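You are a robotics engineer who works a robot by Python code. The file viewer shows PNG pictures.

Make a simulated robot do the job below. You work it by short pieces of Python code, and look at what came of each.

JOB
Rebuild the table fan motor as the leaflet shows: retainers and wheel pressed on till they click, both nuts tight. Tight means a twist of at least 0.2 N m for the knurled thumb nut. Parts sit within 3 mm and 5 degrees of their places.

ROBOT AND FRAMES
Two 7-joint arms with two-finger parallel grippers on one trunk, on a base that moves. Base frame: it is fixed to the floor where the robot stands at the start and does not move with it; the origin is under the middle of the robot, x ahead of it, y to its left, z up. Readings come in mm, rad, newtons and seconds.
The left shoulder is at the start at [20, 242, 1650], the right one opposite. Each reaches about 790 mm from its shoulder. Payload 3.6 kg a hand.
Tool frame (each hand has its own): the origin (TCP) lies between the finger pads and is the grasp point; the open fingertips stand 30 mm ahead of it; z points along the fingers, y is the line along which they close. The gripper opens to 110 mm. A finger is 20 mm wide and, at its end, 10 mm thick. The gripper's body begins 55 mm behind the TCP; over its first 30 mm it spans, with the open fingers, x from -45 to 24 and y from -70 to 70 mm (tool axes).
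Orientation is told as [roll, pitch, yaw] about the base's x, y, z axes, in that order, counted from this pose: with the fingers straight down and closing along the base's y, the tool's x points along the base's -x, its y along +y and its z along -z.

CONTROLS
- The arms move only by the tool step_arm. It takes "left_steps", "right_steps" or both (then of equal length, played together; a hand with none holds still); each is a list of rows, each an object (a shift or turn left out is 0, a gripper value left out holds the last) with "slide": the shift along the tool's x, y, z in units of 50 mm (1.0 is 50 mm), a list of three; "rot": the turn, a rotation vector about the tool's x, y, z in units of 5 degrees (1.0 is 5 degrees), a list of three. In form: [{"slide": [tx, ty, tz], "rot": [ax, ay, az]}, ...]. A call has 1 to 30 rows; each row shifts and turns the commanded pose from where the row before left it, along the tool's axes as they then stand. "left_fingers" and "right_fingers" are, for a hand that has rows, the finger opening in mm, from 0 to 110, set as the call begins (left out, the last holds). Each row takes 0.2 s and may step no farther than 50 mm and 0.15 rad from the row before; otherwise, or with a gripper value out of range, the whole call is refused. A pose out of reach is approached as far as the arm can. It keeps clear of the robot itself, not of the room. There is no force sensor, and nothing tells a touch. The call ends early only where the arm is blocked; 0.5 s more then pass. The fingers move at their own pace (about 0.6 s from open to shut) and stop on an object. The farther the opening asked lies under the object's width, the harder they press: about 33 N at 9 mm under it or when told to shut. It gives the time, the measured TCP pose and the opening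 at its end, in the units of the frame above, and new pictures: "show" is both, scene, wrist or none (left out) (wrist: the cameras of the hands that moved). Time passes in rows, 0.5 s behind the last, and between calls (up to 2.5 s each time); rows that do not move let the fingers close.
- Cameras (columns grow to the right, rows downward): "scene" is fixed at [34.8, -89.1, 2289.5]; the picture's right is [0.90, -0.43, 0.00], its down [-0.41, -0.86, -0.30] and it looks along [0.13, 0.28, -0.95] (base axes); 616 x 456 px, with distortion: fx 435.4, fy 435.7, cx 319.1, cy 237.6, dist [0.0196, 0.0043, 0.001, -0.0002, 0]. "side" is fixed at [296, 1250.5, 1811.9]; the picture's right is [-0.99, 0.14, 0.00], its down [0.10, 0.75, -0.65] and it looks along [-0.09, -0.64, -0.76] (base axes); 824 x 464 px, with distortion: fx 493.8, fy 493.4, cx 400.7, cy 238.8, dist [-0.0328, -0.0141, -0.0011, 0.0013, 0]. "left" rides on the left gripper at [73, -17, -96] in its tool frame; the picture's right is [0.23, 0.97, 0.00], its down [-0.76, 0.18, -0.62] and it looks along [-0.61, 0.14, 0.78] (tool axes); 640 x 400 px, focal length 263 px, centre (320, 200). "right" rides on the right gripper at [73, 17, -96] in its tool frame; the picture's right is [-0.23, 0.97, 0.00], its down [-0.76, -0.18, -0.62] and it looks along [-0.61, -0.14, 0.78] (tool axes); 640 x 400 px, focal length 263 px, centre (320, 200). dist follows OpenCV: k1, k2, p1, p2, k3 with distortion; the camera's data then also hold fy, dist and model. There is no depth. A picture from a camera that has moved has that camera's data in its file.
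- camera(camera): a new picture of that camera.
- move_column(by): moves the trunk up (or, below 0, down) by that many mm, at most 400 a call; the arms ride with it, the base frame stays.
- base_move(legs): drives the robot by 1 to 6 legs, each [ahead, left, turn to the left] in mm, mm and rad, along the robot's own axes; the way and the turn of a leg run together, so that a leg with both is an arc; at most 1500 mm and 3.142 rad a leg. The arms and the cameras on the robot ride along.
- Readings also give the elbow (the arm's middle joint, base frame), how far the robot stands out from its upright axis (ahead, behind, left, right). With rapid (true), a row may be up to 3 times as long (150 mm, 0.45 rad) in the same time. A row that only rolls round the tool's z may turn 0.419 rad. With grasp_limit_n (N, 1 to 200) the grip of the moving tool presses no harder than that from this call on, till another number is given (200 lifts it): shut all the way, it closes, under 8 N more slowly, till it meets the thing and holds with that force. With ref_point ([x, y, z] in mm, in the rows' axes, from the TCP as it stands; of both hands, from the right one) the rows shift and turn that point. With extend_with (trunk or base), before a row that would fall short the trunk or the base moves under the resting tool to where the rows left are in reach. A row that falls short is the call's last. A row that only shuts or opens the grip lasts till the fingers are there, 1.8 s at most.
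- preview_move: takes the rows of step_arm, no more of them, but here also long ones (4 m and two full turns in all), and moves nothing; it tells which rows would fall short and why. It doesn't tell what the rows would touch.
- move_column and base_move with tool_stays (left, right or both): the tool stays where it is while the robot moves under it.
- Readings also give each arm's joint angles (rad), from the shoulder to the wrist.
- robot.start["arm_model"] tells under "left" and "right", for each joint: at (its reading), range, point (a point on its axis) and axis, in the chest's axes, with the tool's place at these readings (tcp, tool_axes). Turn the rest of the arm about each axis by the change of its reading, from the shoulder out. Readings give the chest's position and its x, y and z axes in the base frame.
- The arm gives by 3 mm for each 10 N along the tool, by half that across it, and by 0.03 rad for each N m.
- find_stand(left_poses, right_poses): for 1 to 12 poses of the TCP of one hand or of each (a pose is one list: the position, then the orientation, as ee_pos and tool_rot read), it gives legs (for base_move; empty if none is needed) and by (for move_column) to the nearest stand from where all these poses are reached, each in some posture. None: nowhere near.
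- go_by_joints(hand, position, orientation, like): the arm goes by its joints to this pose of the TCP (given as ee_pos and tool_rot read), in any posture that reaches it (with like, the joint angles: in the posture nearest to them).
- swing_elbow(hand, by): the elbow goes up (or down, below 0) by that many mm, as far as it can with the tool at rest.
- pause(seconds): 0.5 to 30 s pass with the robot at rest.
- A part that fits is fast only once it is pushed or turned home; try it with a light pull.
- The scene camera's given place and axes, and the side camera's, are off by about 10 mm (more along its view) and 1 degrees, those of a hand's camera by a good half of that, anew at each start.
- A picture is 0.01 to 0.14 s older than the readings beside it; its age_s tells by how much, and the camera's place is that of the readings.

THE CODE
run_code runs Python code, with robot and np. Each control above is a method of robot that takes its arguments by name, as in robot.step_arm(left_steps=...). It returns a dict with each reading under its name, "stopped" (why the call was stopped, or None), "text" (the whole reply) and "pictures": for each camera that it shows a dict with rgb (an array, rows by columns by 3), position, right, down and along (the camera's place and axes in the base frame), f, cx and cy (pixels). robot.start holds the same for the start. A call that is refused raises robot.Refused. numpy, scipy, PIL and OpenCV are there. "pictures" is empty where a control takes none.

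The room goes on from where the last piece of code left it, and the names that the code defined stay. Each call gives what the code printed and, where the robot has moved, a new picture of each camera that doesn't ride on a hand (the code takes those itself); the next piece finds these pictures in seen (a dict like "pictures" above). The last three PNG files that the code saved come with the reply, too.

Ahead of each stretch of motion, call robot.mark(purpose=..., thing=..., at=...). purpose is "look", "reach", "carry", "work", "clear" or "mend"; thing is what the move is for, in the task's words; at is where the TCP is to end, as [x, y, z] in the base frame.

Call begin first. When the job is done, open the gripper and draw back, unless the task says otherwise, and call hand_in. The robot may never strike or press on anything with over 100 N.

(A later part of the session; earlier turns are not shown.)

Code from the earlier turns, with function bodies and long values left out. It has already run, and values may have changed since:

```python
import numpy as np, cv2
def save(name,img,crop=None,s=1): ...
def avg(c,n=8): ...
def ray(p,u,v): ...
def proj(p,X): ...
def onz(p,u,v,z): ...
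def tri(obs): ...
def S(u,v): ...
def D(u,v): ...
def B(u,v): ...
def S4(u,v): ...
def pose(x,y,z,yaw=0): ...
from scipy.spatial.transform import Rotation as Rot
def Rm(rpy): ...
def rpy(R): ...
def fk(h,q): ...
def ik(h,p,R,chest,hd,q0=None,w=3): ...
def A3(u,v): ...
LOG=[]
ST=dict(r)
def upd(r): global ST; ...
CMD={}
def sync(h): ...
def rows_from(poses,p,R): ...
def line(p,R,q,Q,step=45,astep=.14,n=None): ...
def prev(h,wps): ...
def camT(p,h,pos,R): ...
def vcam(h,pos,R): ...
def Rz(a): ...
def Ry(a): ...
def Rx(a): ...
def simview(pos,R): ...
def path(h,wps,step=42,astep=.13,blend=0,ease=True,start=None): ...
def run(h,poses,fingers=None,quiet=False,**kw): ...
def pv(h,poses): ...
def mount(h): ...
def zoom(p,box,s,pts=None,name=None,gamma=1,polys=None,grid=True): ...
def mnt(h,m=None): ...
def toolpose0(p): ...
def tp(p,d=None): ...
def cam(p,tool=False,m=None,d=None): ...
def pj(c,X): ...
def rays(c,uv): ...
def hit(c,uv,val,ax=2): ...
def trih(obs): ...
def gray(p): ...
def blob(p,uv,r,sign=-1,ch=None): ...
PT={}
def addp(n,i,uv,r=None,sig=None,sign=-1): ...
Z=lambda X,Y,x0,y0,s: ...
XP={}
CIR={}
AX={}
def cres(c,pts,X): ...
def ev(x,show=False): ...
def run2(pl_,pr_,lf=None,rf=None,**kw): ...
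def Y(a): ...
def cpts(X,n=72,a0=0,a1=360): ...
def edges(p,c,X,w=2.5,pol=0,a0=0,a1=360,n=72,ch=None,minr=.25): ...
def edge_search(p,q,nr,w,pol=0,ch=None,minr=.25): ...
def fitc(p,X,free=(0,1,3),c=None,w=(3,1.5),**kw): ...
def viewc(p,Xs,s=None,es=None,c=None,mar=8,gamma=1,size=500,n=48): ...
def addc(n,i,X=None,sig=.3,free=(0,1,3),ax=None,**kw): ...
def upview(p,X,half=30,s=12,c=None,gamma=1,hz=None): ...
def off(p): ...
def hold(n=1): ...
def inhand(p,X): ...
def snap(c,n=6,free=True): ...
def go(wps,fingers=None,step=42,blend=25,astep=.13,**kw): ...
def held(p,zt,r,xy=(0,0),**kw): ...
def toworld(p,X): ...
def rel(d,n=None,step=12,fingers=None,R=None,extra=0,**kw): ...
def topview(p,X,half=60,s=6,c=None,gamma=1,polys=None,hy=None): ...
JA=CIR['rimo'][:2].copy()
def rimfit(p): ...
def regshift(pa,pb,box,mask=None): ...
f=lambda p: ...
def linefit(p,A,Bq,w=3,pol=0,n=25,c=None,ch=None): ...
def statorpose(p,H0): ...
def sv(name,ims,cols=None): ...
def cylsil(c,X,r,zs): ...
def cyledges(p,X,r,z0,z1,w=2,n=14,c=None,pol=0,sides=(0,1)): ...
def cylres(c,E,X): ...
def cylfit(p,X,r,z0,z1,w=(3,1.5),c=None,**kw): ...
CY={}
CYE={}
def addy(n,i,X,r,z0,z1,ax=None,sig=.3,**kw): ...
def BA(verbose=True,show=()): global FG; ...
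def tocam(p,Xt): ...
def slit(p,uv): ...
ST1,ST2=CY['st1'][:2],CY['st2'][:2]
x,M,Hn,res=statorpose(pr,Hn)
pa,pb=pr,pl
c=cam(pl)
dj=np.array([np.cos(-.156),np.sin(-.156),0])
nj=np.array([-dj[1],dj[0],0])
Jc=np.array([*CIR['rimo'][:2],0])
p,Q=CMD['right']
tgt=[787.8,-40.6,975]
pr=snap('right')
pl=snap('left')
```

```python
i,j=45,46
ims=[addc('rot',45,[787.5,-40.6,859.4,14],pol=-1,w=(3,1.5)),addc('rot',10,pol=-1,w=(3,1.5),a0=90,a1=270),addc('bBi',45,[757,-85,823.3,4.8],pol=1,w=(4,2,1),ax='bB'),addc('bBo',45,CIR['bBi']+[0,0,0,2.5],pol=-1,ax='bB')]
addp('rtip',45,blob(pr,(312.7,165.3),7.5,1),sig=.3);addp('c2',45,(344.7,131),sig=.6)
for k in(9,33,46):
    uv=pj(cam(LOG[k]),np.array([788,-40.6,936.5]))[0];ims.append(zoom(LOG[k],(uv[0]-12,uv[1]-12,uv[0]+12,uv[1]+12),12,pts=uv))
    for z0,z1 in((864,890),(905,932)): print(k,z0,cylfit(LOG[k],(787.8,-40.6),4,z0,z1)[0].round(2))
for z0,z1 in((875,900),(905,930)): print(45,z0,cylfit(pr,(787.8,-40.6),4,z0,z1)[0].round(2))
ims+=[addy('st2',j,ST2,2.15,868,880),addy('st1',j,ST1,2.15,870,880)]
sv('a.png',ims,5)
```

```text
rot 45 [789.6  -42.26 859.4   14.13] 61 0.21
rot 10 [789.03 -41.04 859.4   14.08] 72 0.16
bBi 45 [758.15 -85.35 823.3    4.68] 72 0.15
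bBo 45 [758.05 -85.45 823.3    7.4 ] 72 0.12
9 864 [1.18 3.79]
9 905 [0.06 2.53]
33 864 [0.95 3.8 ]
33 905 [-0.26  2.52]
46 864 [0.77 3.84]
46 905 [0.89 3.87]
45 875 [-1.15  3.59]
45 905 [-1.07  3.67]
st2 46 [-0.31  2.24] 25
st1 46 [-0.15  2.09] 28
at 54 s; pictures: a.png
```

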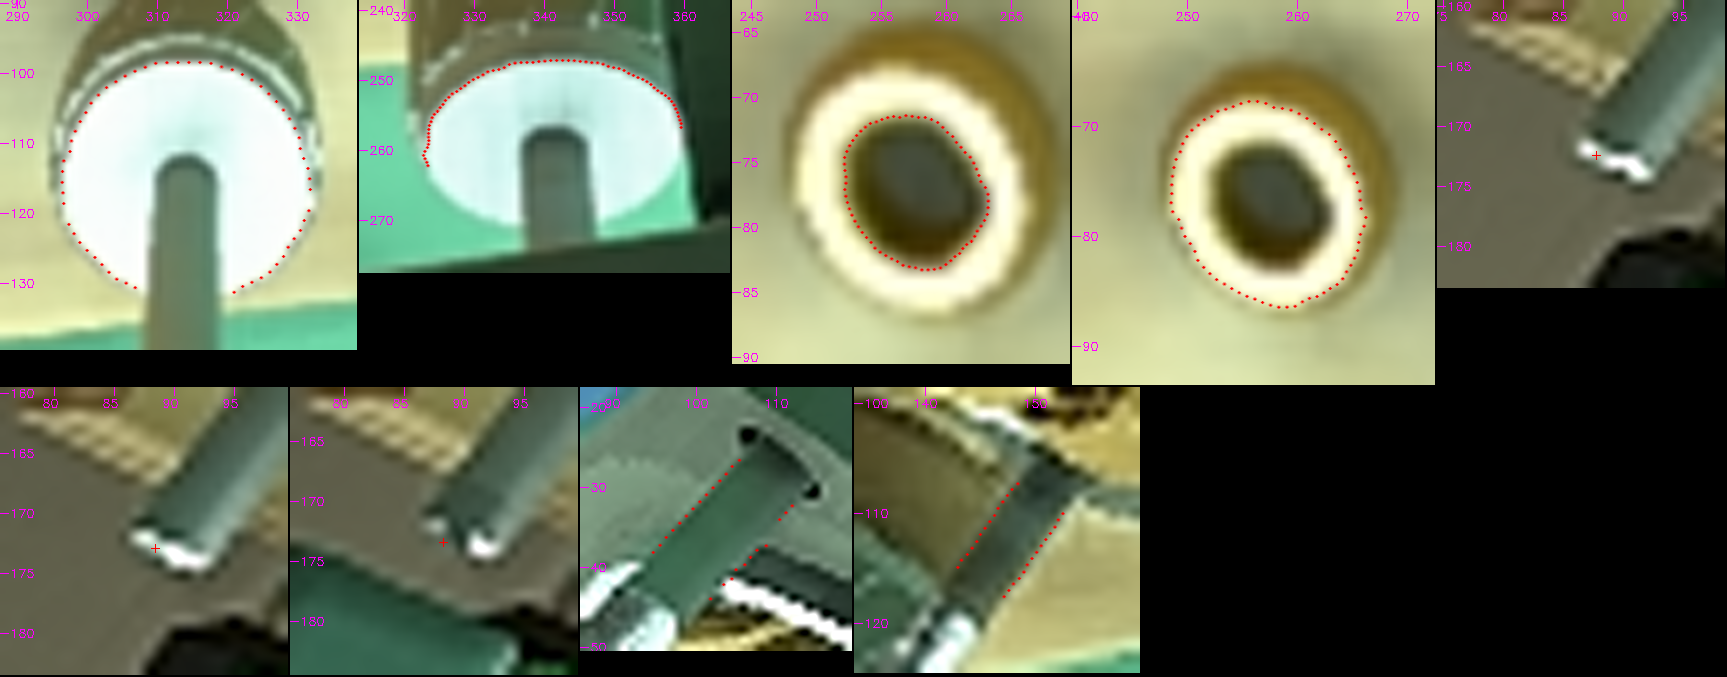

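```python
addp('rtip',9,(89.7,173.1),sig=.5);addp('rtip',33,(90,173.1),sig=.5);AX['rot']='ro'
for k,z0,z1 in((9,864,890),(33,864,890),(46,864,930),(45,875,930)): addy('shaft0',k,(789,-41.5),3.8,z0,z1,ax='ro')
BA(show=('rot','shaft0','rtip','bBi','c2'));print(off(pr))
RX=CY['shaft0'][:2];OFF=off(pr)[0]*.5+np.array([-.7,.9,0])*.5
g=[*RX,909.5];robot.mark(purpose='reach',thing='rotor',at=g)
go([((*RX,958),Y(0)),(g,Y(0))],step=25,blend=6)
pr=snap('right');print(pr['id'],off(pr))
X,e,rms=fitc(pr,CIR['rot'],pol=-1,a0=110,a1=250,free=(0,1));print(X,inhand(pr,X));v,Xf,E=cylfit(pr,RX,3.8,875,925);print(v,inhand(pr,[*Xf,900]))
sv('a.png',[zoom(pr,(240,80,400,280),4,polys=[e,E[:,:2]])])
```

```text
shaft0 9 [0.05 3.76] 21
shaft0 33 [-1.63  2.34] 28
shaft0 46 [-0.27  3.89] 25
shaft0 45 [-0.56  3.72] 25
cost 447.1 L [-9.1757  1.0543  7.7331  0.0025  0.0073  0.003 ] R [0.9301 3.2158 2.6375 0.0051 0.0026 0.0015] [0.25 0.18 0.56] FG [29.25  9.65  1.07]
39 [-0.08  0.42  0.01] [-0.1  0.2  0.2] | 45 [-0.52  0.89 -0.21] [0.3 0.3 0. ] | 46 [ 0.38 -0.35  0.  ] [-0.1 -0.3 -0.8] | 
rot [788.73 -41.23 859.65  14.07] [(45, 0.7), (10, 0.5)]
shaft0 [788.72 -41.23   3.61] [(9, 0.5), (33, 3.1), (46, 0.8), (45, 0.6)]
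rtip [789.8  -41.52 935.47] [(45, 0.2), (9, 0.5), (33, 0.4)]
bBi [757.47 -84.44 822.95   4.68] [(45, 0.5)]
c2 [828.97 -18.93 810.22] [(0, 0.6), (7, 0.2), (9, 0.9), (45, 0.3)]
(array([-0.88685527,  1.39455503, -0.54775151]), array([ 0.00371744,  0.00183492, -0.00145189]))
t 55.4 pos [787.8, -40.2, 908.4] err [-1.7  2.2 -1.4] [ 0.003  0.005 -0.001] gap 28.1 q [0.665, 0.553, -0.653, 1.485, 1.484, -2.094, 1.258] chest [318.1, 207.4, 1298.4] None []
47 (array([-0.930037  ,  2.65884912, -1.33710707]), array([ 0.00336122,  0.00293466, -0.00188566]))
[788.77548261 -40.45252141 859.65380016  14.06769297] [-0.33538232 -0.89387624 48.7794668 ]
[0.73676913 3.83825782] [-0.36955914 -0.83205724  8.43297252]
at 55 s; pictures: scene, side, a.png
```

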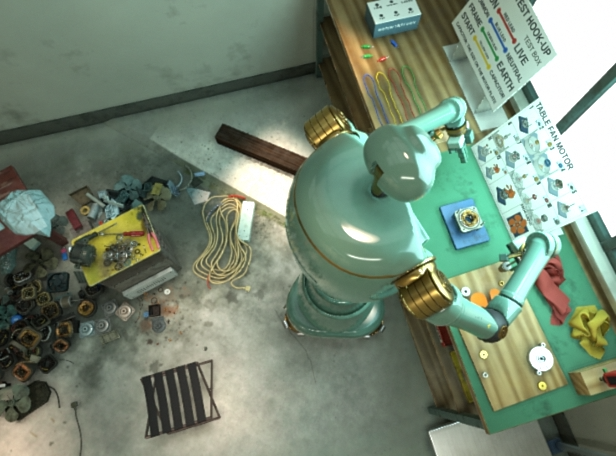

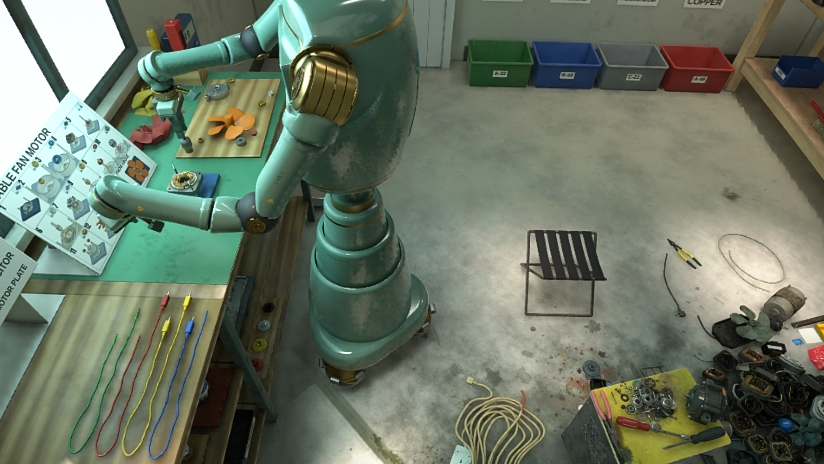

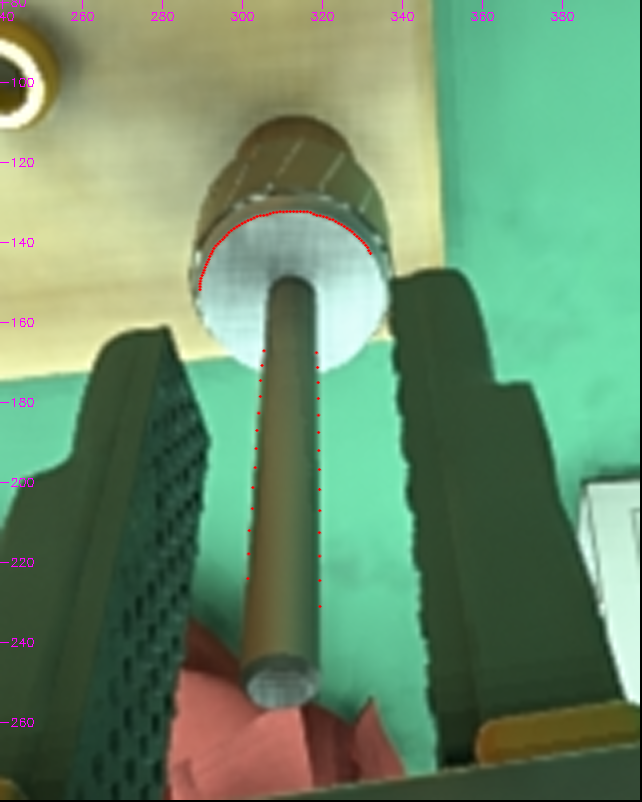

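```python
del CYE['shaft0'][33]
p,Q=CMD['right'];run('right',[(p+[.2,-.7,0],Q)]*2,fingers=0)
assert 4<ST['right_finger_gap']<9
p=CMD['right'][0];JA=CIR['rimo'][:2].copy();OFF=np.array([-.4,1.6,-.2]);tgt=[*JA,983]
robot.mark(purpose='carry',thing='rotor',at=tgt)
ps=[(p+[0,0,z],Q) for z in(4,12,26)]
ps+=path('right',[(p+[0,0,88],Q),(np.array([*JA,998])-OFF,Q),(np.array(tgt)-OFF,Q)],step=32,blend=22,start=ps[-1])
print(pv('right',ps));run('right',ps)
pr=snap('right');pl=snap('left');print(pr['id'],off(pr))
sv('a.png',[zoom(pr,(220,20,420,280),4),upview(pl,[*JA,910],45,9,hz=58)])
```

```text
t 56.3 pos [787.7, -41.7, 909.0] err [-2.   1.4 -0.8] [ 0.003  0.005 -0.001] gap 7.2 q [0.665, 0.557, -0.653, 1.491, 1.489, -2.098, 1.264] chest [318.1, 207.4, 1298.4] None []
every row is in reach
t 59.3 pos [756.6, 159.8, 984.4] err [-0.2  1.5  1.2] [ 0.003  0.005 -0.001] gap 7.2 q [0.925, 0.246, -0.979, 1.569, 1.742, -2.372, 1.941] chest [318.2, 207.3, 1298.7] None []
48 (array([0.15721836, 1.30696662, 0.30070237]), array([ 0.00278669,  0.00424966, -0.00235925]))
at 59 s; pictures: scene, side, a.png
```

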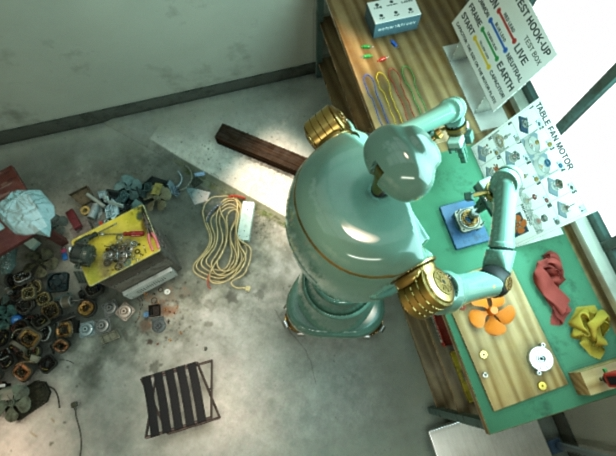

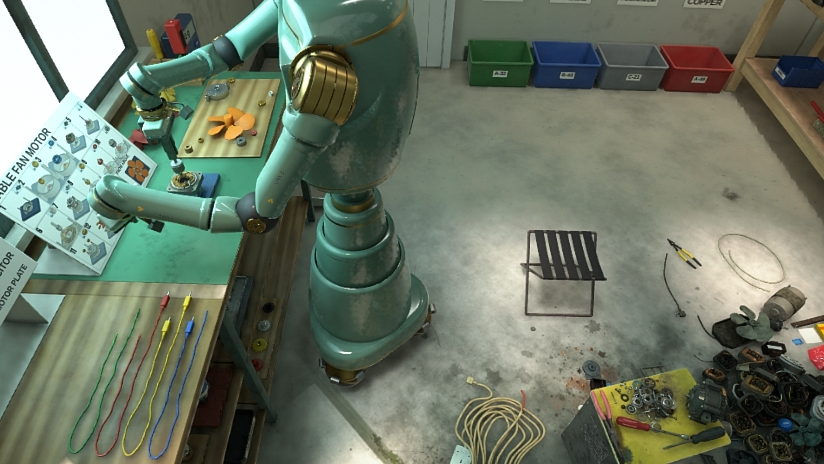

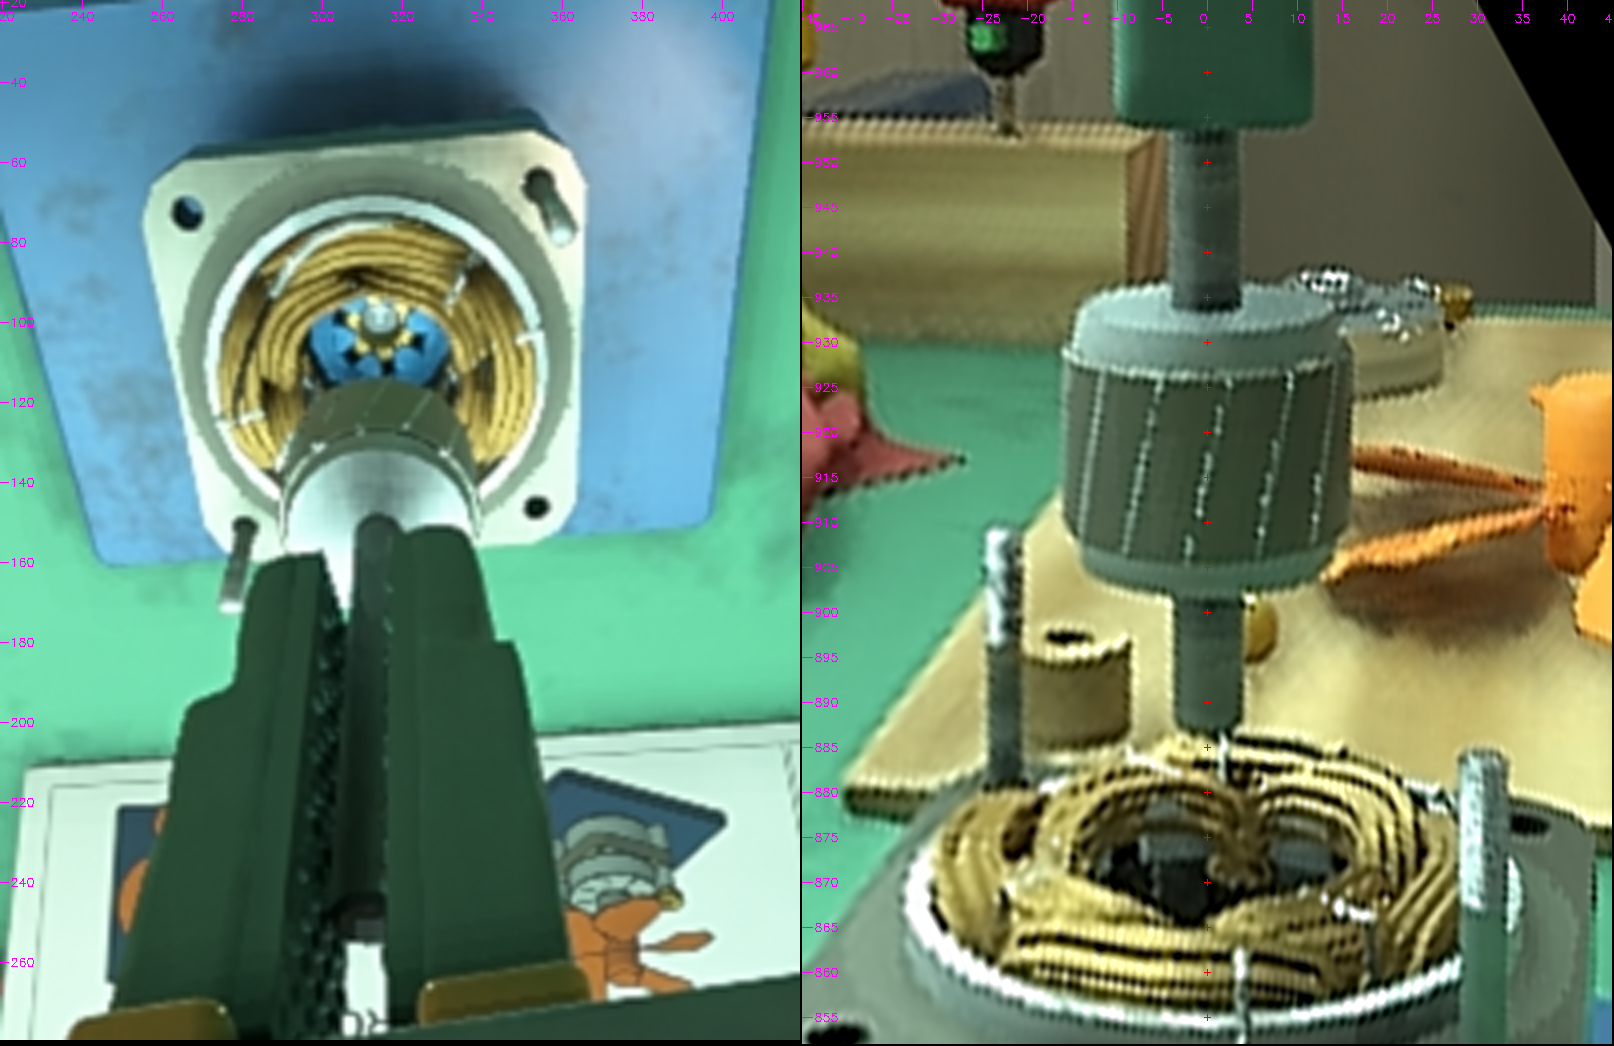

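```python
def lreg(p,z=(868,881)):
    a=cylfit(p,ST1,2.13,z[0]+2,z[1])[0];b=cylfit(p,ST2,2.17,*z)[0];return a[0],b[0]
a,b=lreg(pl);print('studs in left',a,b)
for r,z0,z1 in((3.9,889,900),(16,912,926),(3.9,939,952)): print('left',z0,cylfit(pl,JA,r,z0,z1)[0].round(2))
print('studs in right',cylfit(pr,ST1,2.13,872,893)[0].round(2),cylfit(pr,ST2,2.17,872,893)[0].round(2))
hA=blob(pr,(266.3,72.8),6.5);hB=blob(pr,(353.3,146.2),5);XA,XB=hit(cam(pr),[hA,hB],866);print(XA,XB,(XA+XB)/2-[*JA,0])
X,e,rms=fitc(pr,[*JA,835.4,4.3],pol=1);print('bush hole',X,rms)
Xb,e2,rms=fitc(pr,[*JA,908,16],pol=0,a0=130,a1=230,free=(1,2));print('body bottom',Xb,rms)
Xh,e3,rms=held(pr,49,14.07,pol=-1,a0=110,a1=250,free=(0,1));print('top',Xh,toworld(pr,Xh))
v,Xf,E=cylfit(pr,JA,16,912,926);print(v)
sv('a.png',[zoom(pr,(250,50,380,180),7,polys=[e,e2,e3,E[:,:2],[hA,hB]])])
```

```text
studs in left -0.10612877367947451 -0.13374953795809438
left 889 [-0.09  3.91]
left 912 [-0.23 15.76]
left 939 [0.4  3.95]
studs in right [-0.42  2.08] [-0.95  2.16]
[719.62608211 131.71754986 866.        ] [793.41273438 185.86086427 866.        ] [  0.07649238  -1.14234038 866.        ]
bush hole [756.58413857 159.16454774 835.4          5.10384987] 0.23097986292686884
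body bottom [756.44291586 160.84978209 909.59810473  16.        ] 0.31718284912657696
top [  0.40156124   0.15871614 -49.          14.07      ] [757.19399511 159.93307693 934.50006877]
[ 0.21480492 15.76963187]
at 59 s; pictures: a.png
```

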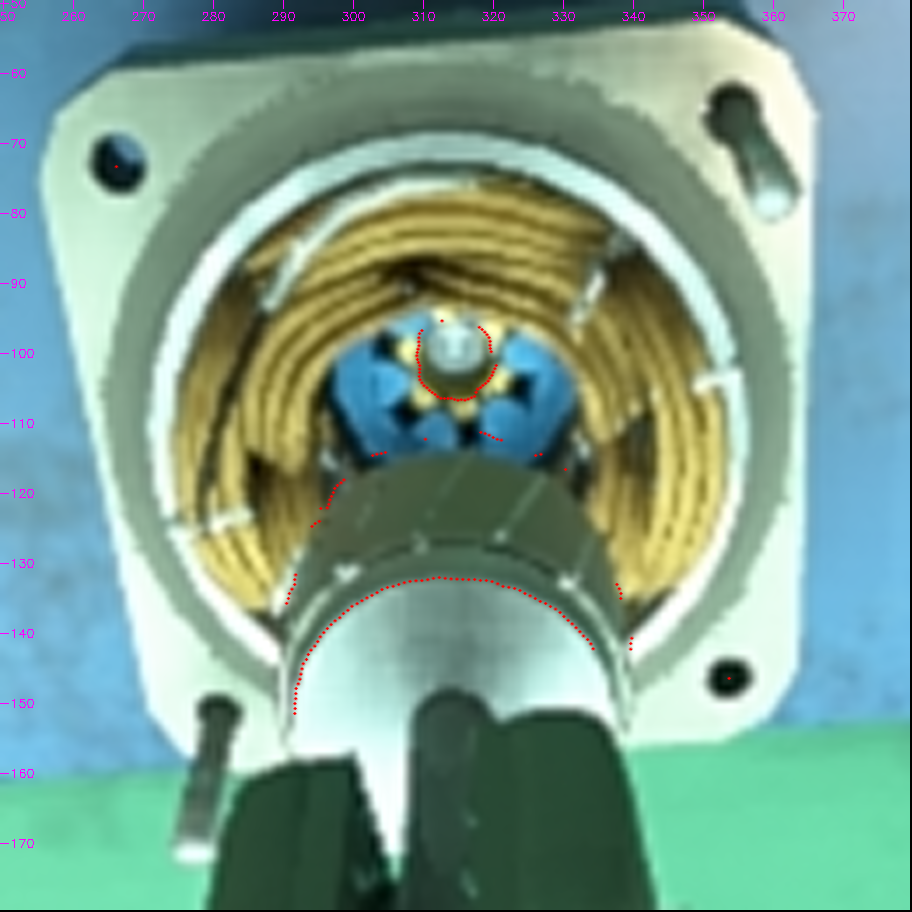

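```python
p,Q=CMD['right'];Q2=Rot.from_rotvec([-.003,-.005,0]).as_matrix()@Q;d=np.array([-.45,-.9+.25,0])
run('right',[(p+d+[0,0,-z],Q2) for z in(10,22,30,33)])
pr=snap('right');pl=snap('left');print(pr['id'],off(pr))
def rreg(p):
    c=cam(p);hA=blob(p,pj(c,XA)[0],8);hB=blob(p,pj(c,XB)[0],6);a,b=hit(c,[hA,hB],866);return (a+b-XA-XB)[:2]/2
print('studs in left',lreg(pl))
zt=tp(pr)[0][2]
for r,z0,z1 in((16,zt-68,zt-57),(3.9,zt-45,zt-32)): print('left',z0,cylfit(pl,JA,r,z0,z1)[0].round(2))
print('studs in right',cylfit(pr,ST1,2.13,872,893)[0].round(2),cylfit(pr,ST2,2.17,872,893)[0].round(2),'holes',rreg(pr))
Xh,e3,rms=held(pr,49,14.07,pol=-1,a0=110,a1=250,free=(0,1));print('top',Xh,toworld(pr,Xh)-[*JA,0])
sv('a.png',[zoom(pr,(220,40,420,240),4),upview(pl,[*JA,890],45,9)])
```

```text
t 60.3 pos [756.2, 159.2, 950.2] err [-0.2  1.5  0. ] [ 0.002  0.002 -0.004] gap 7.2 q [0.857, 0.229, -0.967, 1.52, 1.59, -2.274, 1.822] chest [318.2, 207.5, 1298.7] None []
50 (array([-0.11142689,  1.79897647, -0.01934509]), array([ 0.00203237,  0.00182013, -0.00369463]))
studs in left (np.float64(-0.10118032710707292), np.float64(-0.13413156603408422))
left 882.1806549066029 [ 1.11 16.07]
left 905.1806549066029 [0.97 3.9 ]
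studs in right [-0.14  2.73] [-0.08  2.32] holes [-1.6780397   0.51968236]
top [  0.4014547    0.16065925 -49.          14.07      ] [  0.39606968  -0.34000268 901.18204422]
at 60 s; pictures: scene, side, a.png
```

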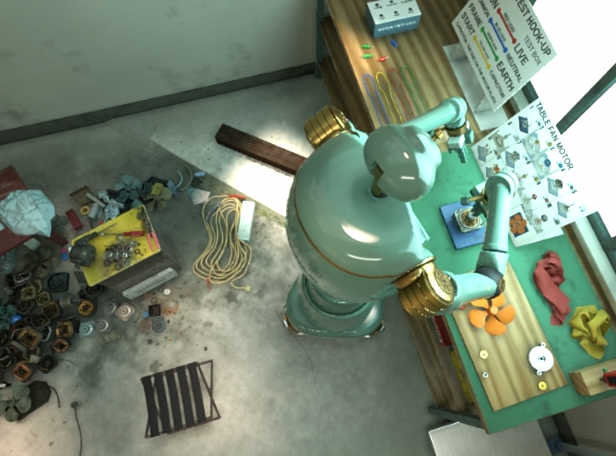

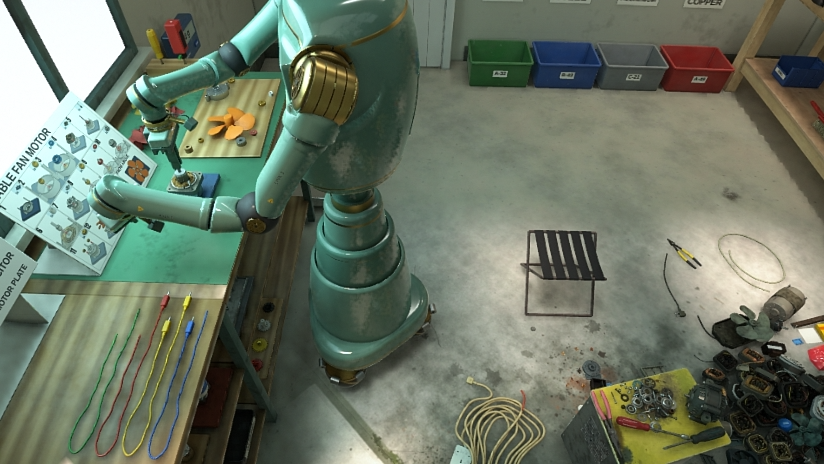

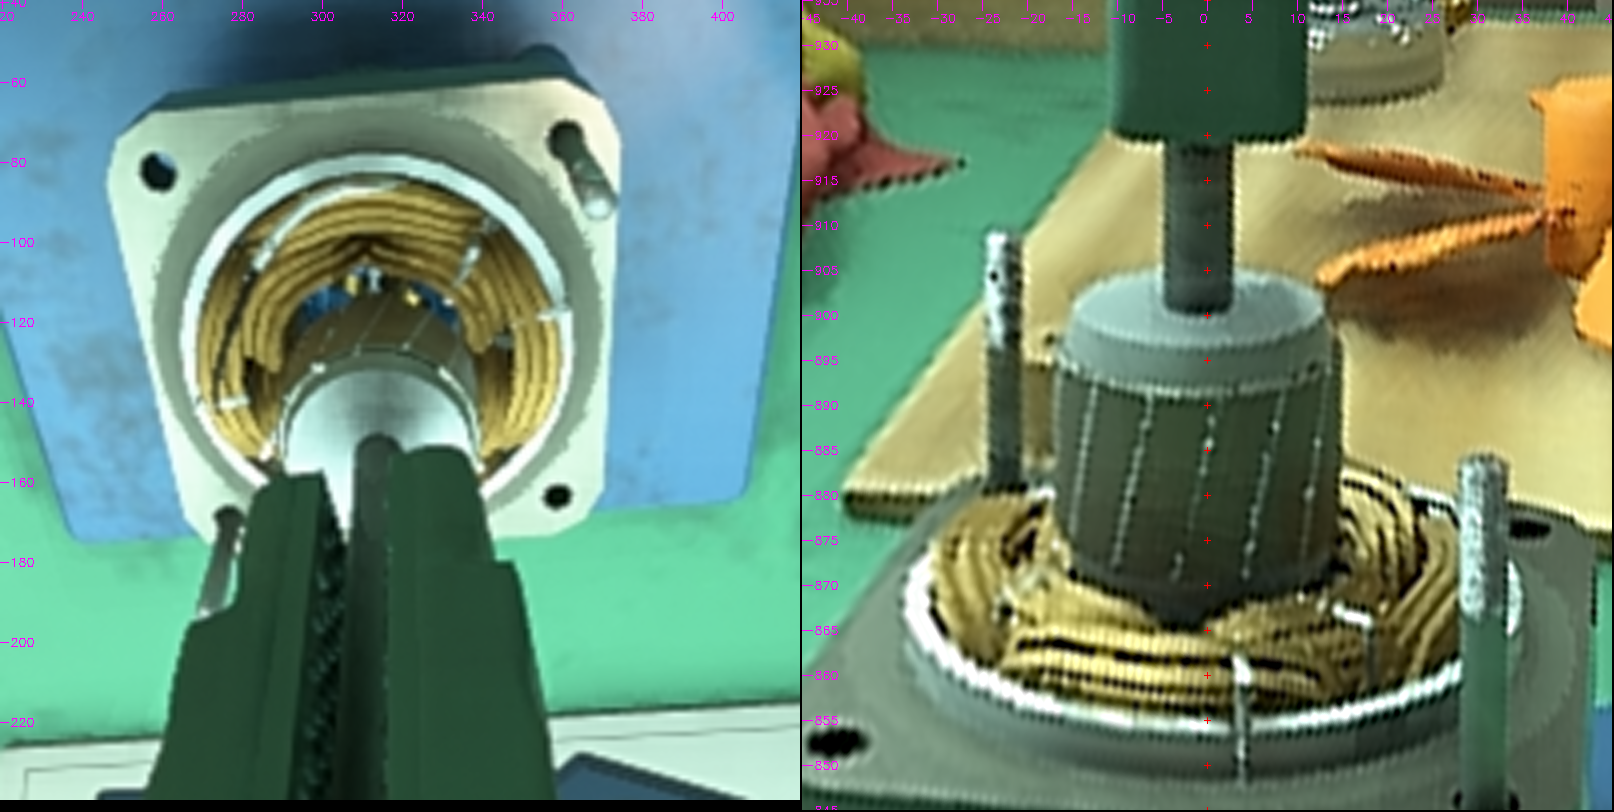

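```python
p,Q=CMD['right'];d=np.array([-1.1,0,0])
run('right',[(p+d+[0,0,-z],Q) for z in(3,9,14)])
def rotchk():
    global pr,pl
    pr=snap('right');pl=snap('left');print(pr['id'],off(pr));zt=tp(pr)[0][2];a=lreg(pl)
    print('x off',cylfit(pl,JA,3.9,zt-45,zt-32)[0][0]-np.mean(a))
    Xh,e3,rms=held(pr,49,14.07,pol=-1,a0=110,a1=250,free=(0,1));W=toworld(pr,Xh);dj=rreg(pr)+[.1,-.75];print('right cam',Xh.round(2),(W[:2]-JA-dj).round(2),W[2].round(1))
    sv('a.png',[zoom(pr,(220,40,420,240),4),upview(pl,[*JA,890],45,9)])
rotchk()
```

```text
t 61.2 pos [754.8, 161.0, 936.0] err [-0.5  3.3 -0.2] [ 0.002  0.002 -0.004] gap 7.2 q [0.833, 0.225, -0.969, 1.499, 1.536, -2.231, 1.778] chest [318.2, 207.5, 1298.7] None []
52 (array([-0.11124436,  2.442272  , -0.3179907 ]), array([ 0.0016413 ,  0.00189389, -0.00327611]))
x off -0.5044524678410242
right cam [  0.39   0.15 -49.    14.07] [ 0.82 -0.5 ] 886.9
at 61 s; pictures: scene, side, a.png
```

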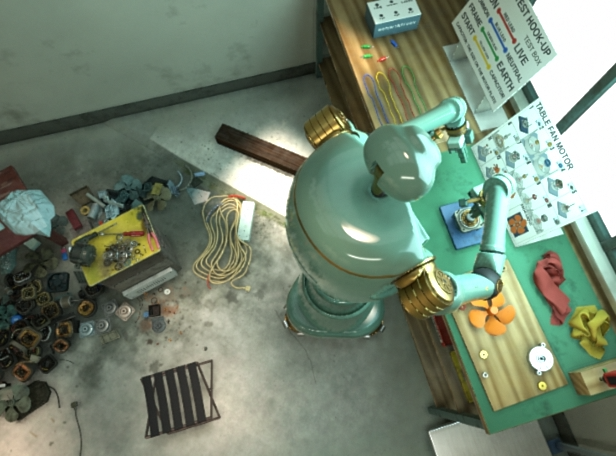

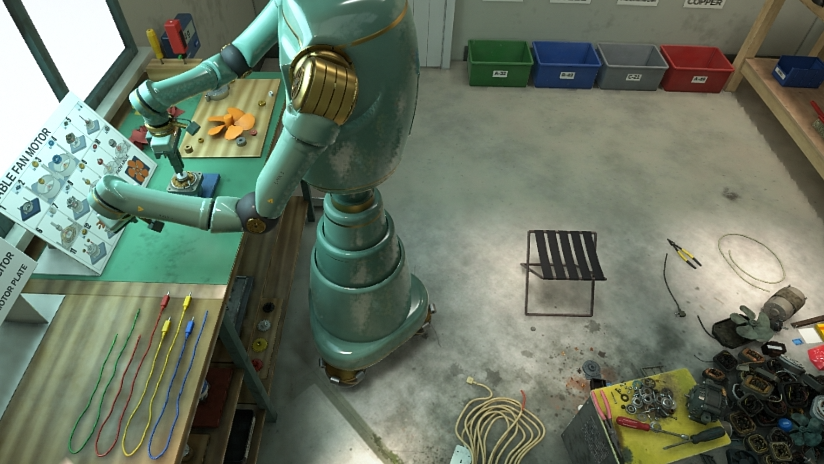

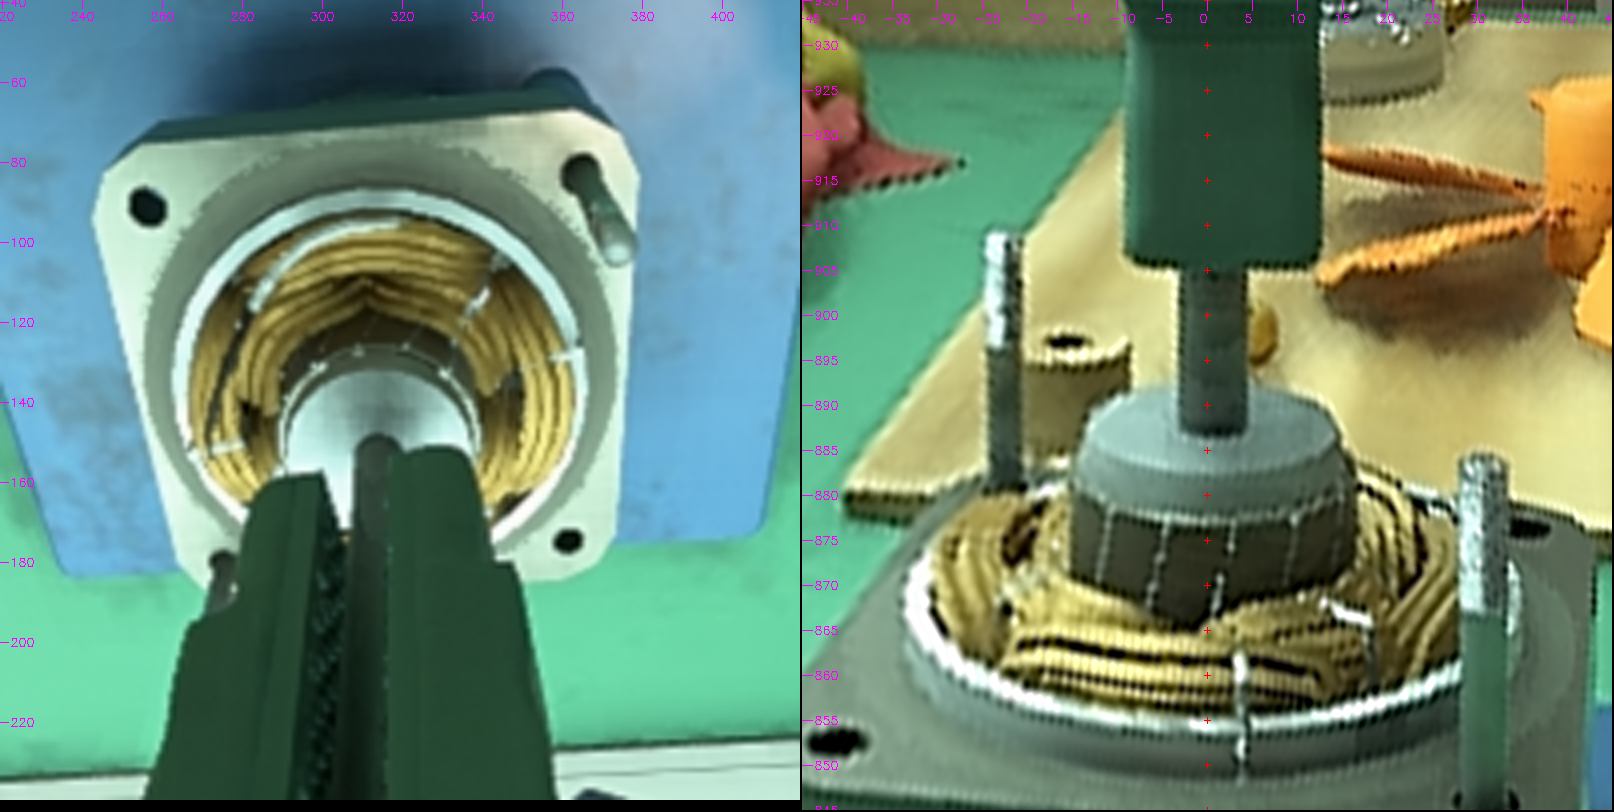

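```python
robot.mark(purpose='carry',thing='rotor',at=[756.2,160,920])
p,Q=CMD['right'];d=np.array([.3,.35,0])
run('right',[(p+d+[0,0,-z],Q) for z in(2,4,6,9,12,15,18)])
rotchk()
```

```text
t 62.9 pos [755.5, 160.3, 922.5] err [-0.1  2.3  4.3] [ 0.    -0.    -0.004] gap 7.2 q [0.812, 0.216, -0.97, 1.468, 1.477, -2.175, 1.726] chest [317.4, 207.7, 1299.5] None []
54 (array([-0.22315617,  1.33241112,  3.53979213]), array([ 0.00052471, -0.00054511, -0.00326196]))
x off -0.6314178818826468
right cam [  0.28   0.15 -49.    14.07] [-0.36 -0.24] 872.7
at 63 s; pictures: scene, side, a.png
```

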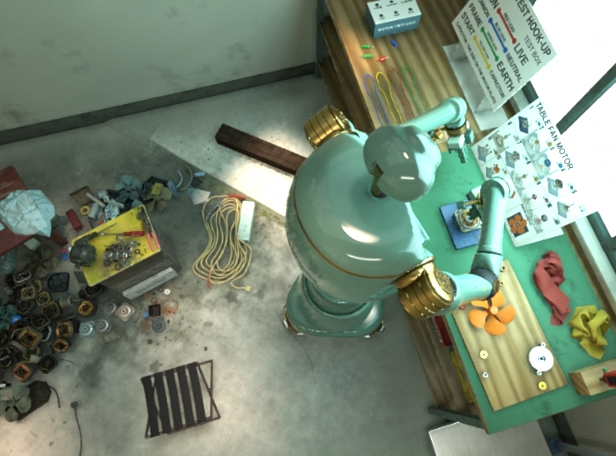

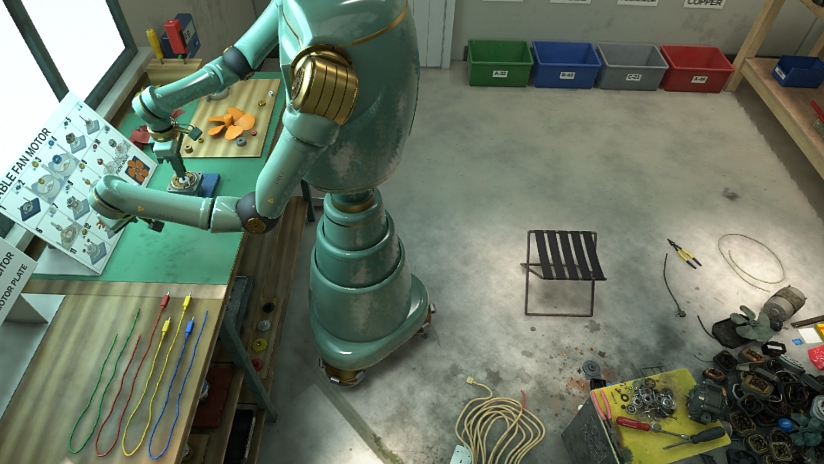

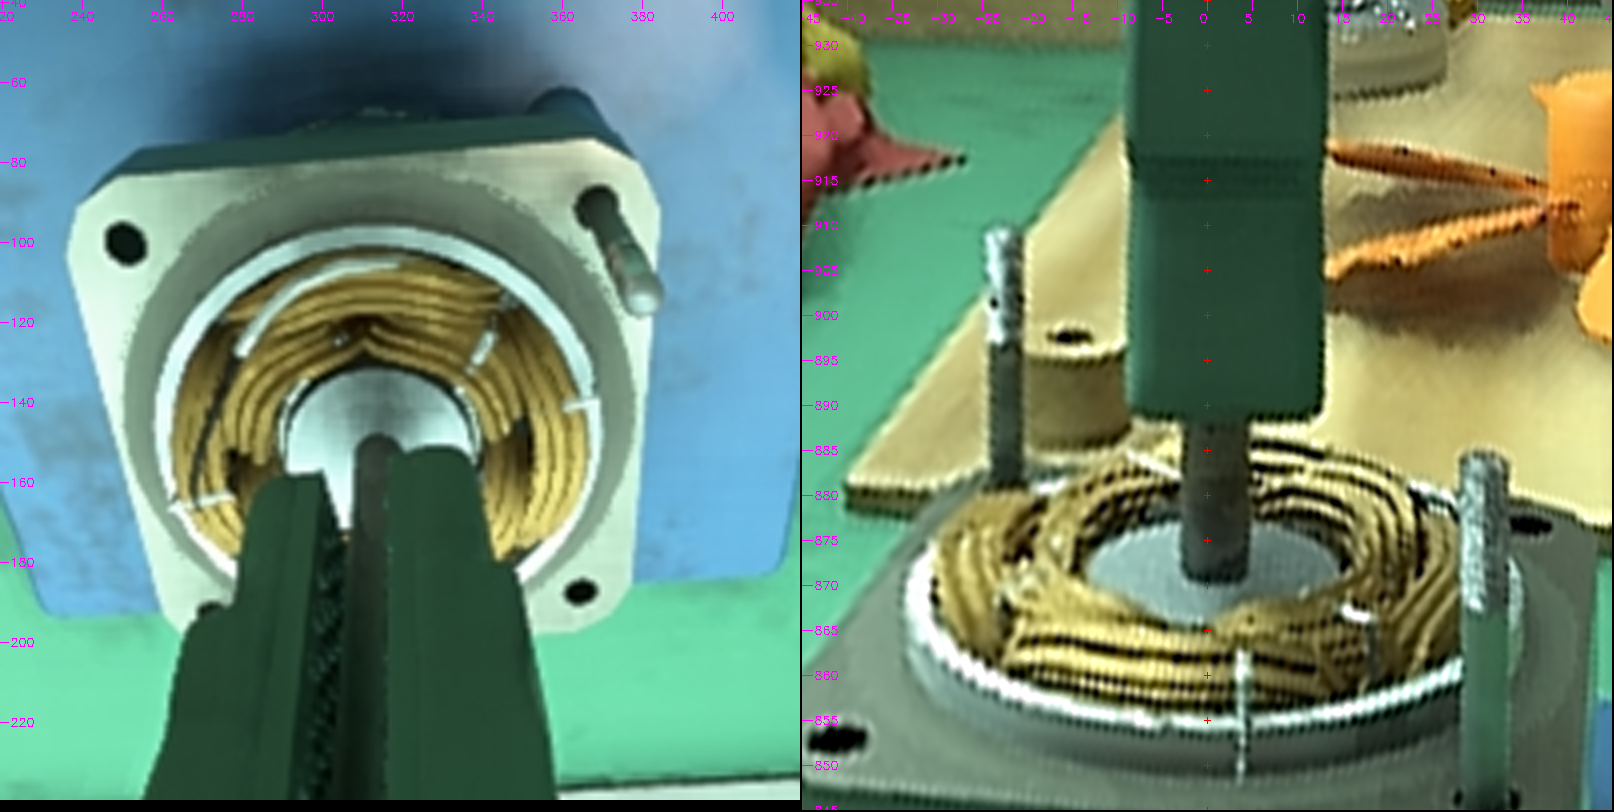

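```python
p,Q=CMD['right'];OFF=np.array([-1.,1.2,0.]);tgt=[546,-318.6,888]
robot.mark(purpose='clear',thing='rotor',at=[756,160,990])
ps=[(p+[0,0,z],Q) for z in(3.5,3.5,12,40,70)]
run('right',ps,fingers=28)
robot.mark(purpose='reach',thing='spacer',at=tgt)
go([((715,60,992),Y(0)),((*tgt[:2],920),Y(0)),(tgt,Y(0))],step=46,blend=24)
pr=snap('right');pl=snap('left');print(pr['id'],off(pr))
sv('a.png',[zoom(pr,(250,70,390,210),6),upview(pl,[*JA,910],45,9,hz=52)])
```

```text
t 64.4 pos [754.5, 159.9, 988.0] err [-1.1  1.9 -0.2] [ 0.    -0.    -0.004] gap 28.5 q [0.929, 0.251, -0.983, 1.588, 1.754, -2.388, 1.963] chest [317.3, 209.4, 1300.3] None []
t 67.8 pos [545.1, -318.3, 888.4] err [-1.9  1.5  0.4] [-0.001  0.006 -0.001] gap 28.5 q [-0.773, 1.068, 0.426, 1.838, 1.522, -1.463, 0.513] chest [318.4, 208.4, 1302.2] None []
56 (array([-1.5971236 ,  1.70236215,  1.21479711]), array([-0.00121683,  0.00433885, -0.00157761]))
at 68 s; pictures: scene, side, a.png
```

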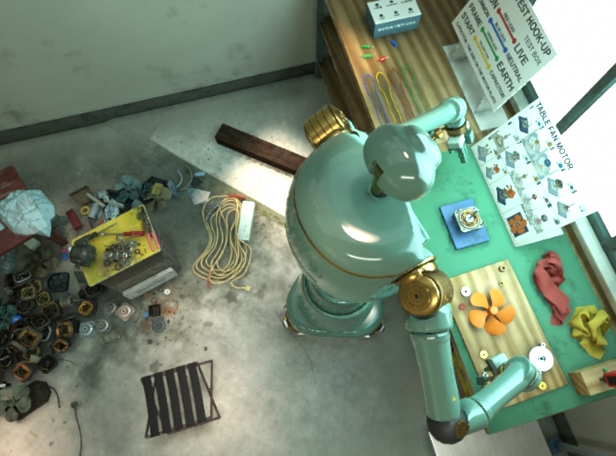

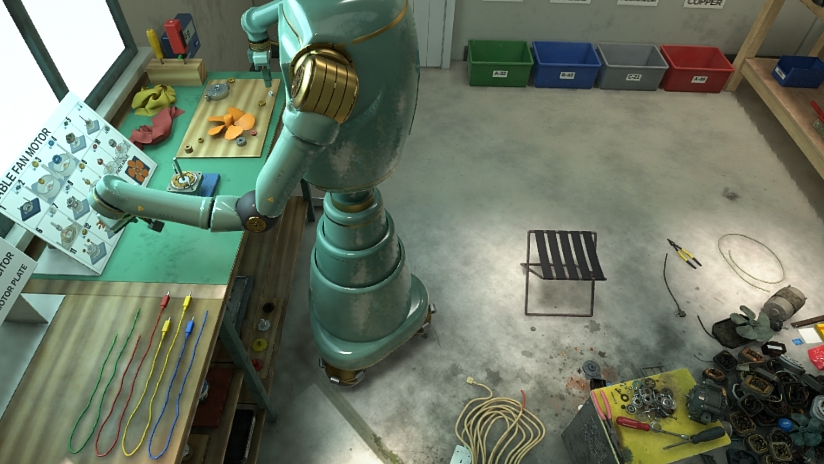

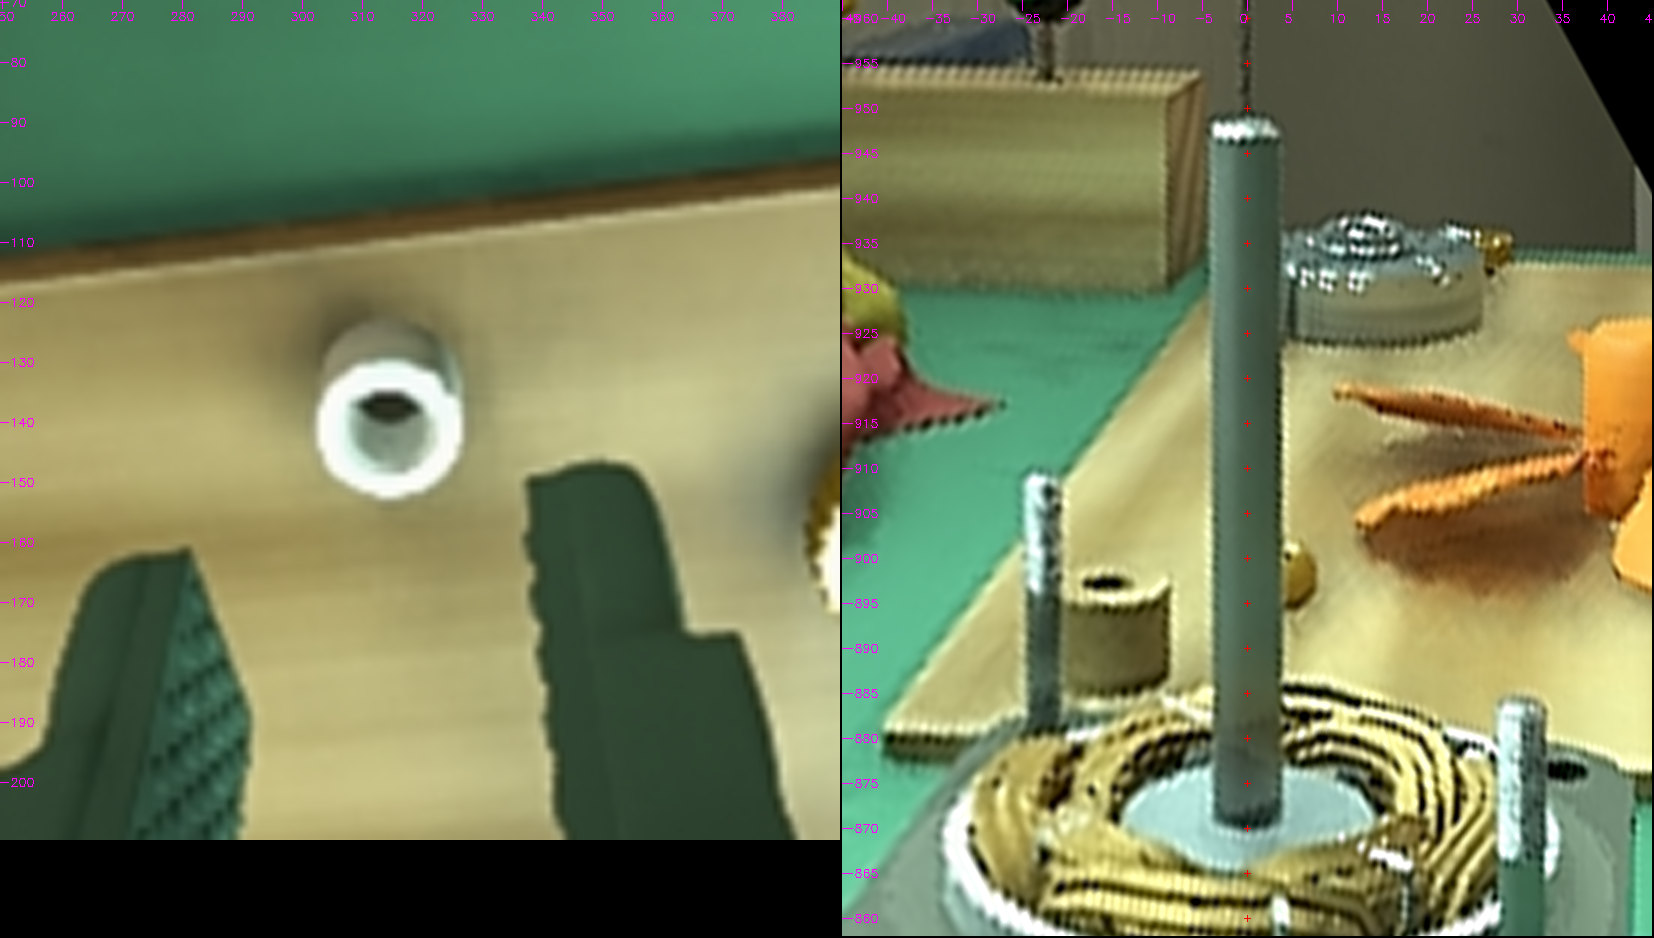

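```python
ims=[addc('slo',56,[*hit(cam(pr),(314.5,141),824)[0],8],pol=-1,ch=[0,0,1],ax='sl'),addc('slo',6,pol=-1,ch=[0,0,1]),addc('slo',1,pol=-1,ch=[0,0,1])]
addc('n1i',56,pol=1,w=(4,2));addp('c4',56,pj(cam(pr),XP['c4'])[0],sig=5)
del PT['c4'][56]
BA(show=('slo','n1i'));print(off(pr));X=CIR['slo']
print(fitc(pr,[*X[:2],812,X[3]],free=(2,),pol=0,a0=140,a1=220)[0],fitc(pr,[*X[:3],4.6],free=(3,),pol=1,w=(1.5,1))[0])
sv('a.png',ims)
```

```text
slo 56 [ 545.04 -318.06  824.      8.  ] 69 0.15
slo 6 [ 545.48 -318.15  824.      8.11] 67 0.14
slo 1 [ 545.58 -318.08  824.      8.2 ] 72 0.14
n1i 56 [ 572.38 -261.59  826.49    2.84] 72 0.15
cost 407.4 L [-9.1768  1.0744  7.7351  0.0026  0.0071  0.003 ] R [0.9673 3.2073 2.6561 0.0048 0.0027 0.0017] [0.25 0.18 0.56] FG [29.25  9.65  1.07]
45 [-0.37  0.91 -0.18] [0.3 0.2 0. ] | 46 [ 0.25 -0.32  0.  ] [-0.1 -0.1  0.1] | 56 [0.33 0.   0.53] [ 0.1 -0.1 -0.1] | 
slo [ 545.41 -318.05  824.51    8.06] [(56, 0.6), (6, 0.5), (1, 0.6)]
n1i [ 573.48 -261.32  825.92    2.89] [(6, 0.9), (20, 0.7), (56, 0.5)]
(array([-1.26256894,  1.70397238,  1.74058994]), array([-0.00114117,  0.0042277 , -0.00166759]))
[ 545.40592049 -318.04974742  813.21100964    8.06215741] [ 545.40592049 -318.04974742  824.50618226    4.41935288]
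at 68 s; pictures: a.png
```

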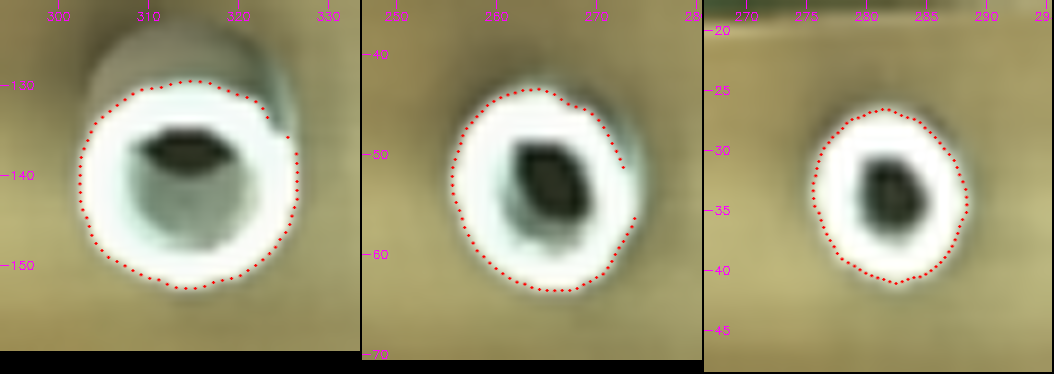

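```python
OFF=np.array([-1.3,1.7,1.0]);X=CIR['slo'];g=[X[0],X[1],847.5]
robot.mark(purpose='reach',thing='spacer',at=g)
go([(g,Y(0))],step=20)
pr=snap('right');Xf,e,rms=fitc(pr,X,pol=-1,ch=[0,0,1]);ih=inhand(pr,Xf);print(Xf,ih,off(pr))
if abs(ih[1])<1.5 and abs(ih[0])<2.5:
    p,Q=CMD['right'];run('right',[(p,Q)]*2,fingers=0,grasp_limit_n=22)
    pr=snap('right');print(off(pr));Xh,e,rms=held(pr,23,8,pol=-1,ch=[0,0,1]);print(Xh,rms)
sv('a.png',[zoom(pr,(260,120,370,220),7,polys=[e])])
```

```text
t 69.0 pos [545.3, -317.9, 846.2] err [-1.4  1.8 -0.3] [-0.003  0.006 -0.001] gap 28.5 q [-0.642, 1.031, 0.262, 1.738, 1.44, -1.391, 0.459] chest [318.4, 207.2, 1298.5] None []
[ 545.24010821 -318.71900585  824.50618226    7.84869363] [ 0.25116876 -0.65935488 22.30502809] (array([-1.1129374 ,  1.74808299,  0.30804347]), array([-0.00261485,  0.004526  , -0.00110492]))
t 70.3 pos [544.9, -317.6, 846.7] err [-1.8  2.1  0.2] [-0.003  0.007  0.001] gap 15.0 q [-0.644, 1.033, 0.264, 1.74, 1.442, -1.393, 0.461] chest [318.3, 207.3, 1298.5] None []
(array([-1.55522282,  2.01003224,  0.77397097]), array([-0.00260653,  0.0054905 ,  0.00004486]))
[  0.1582554   -0.15268768 -23.           7.88248385] 0.2023620983162517
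at 70 s; pictures: scene, side, a.png
```

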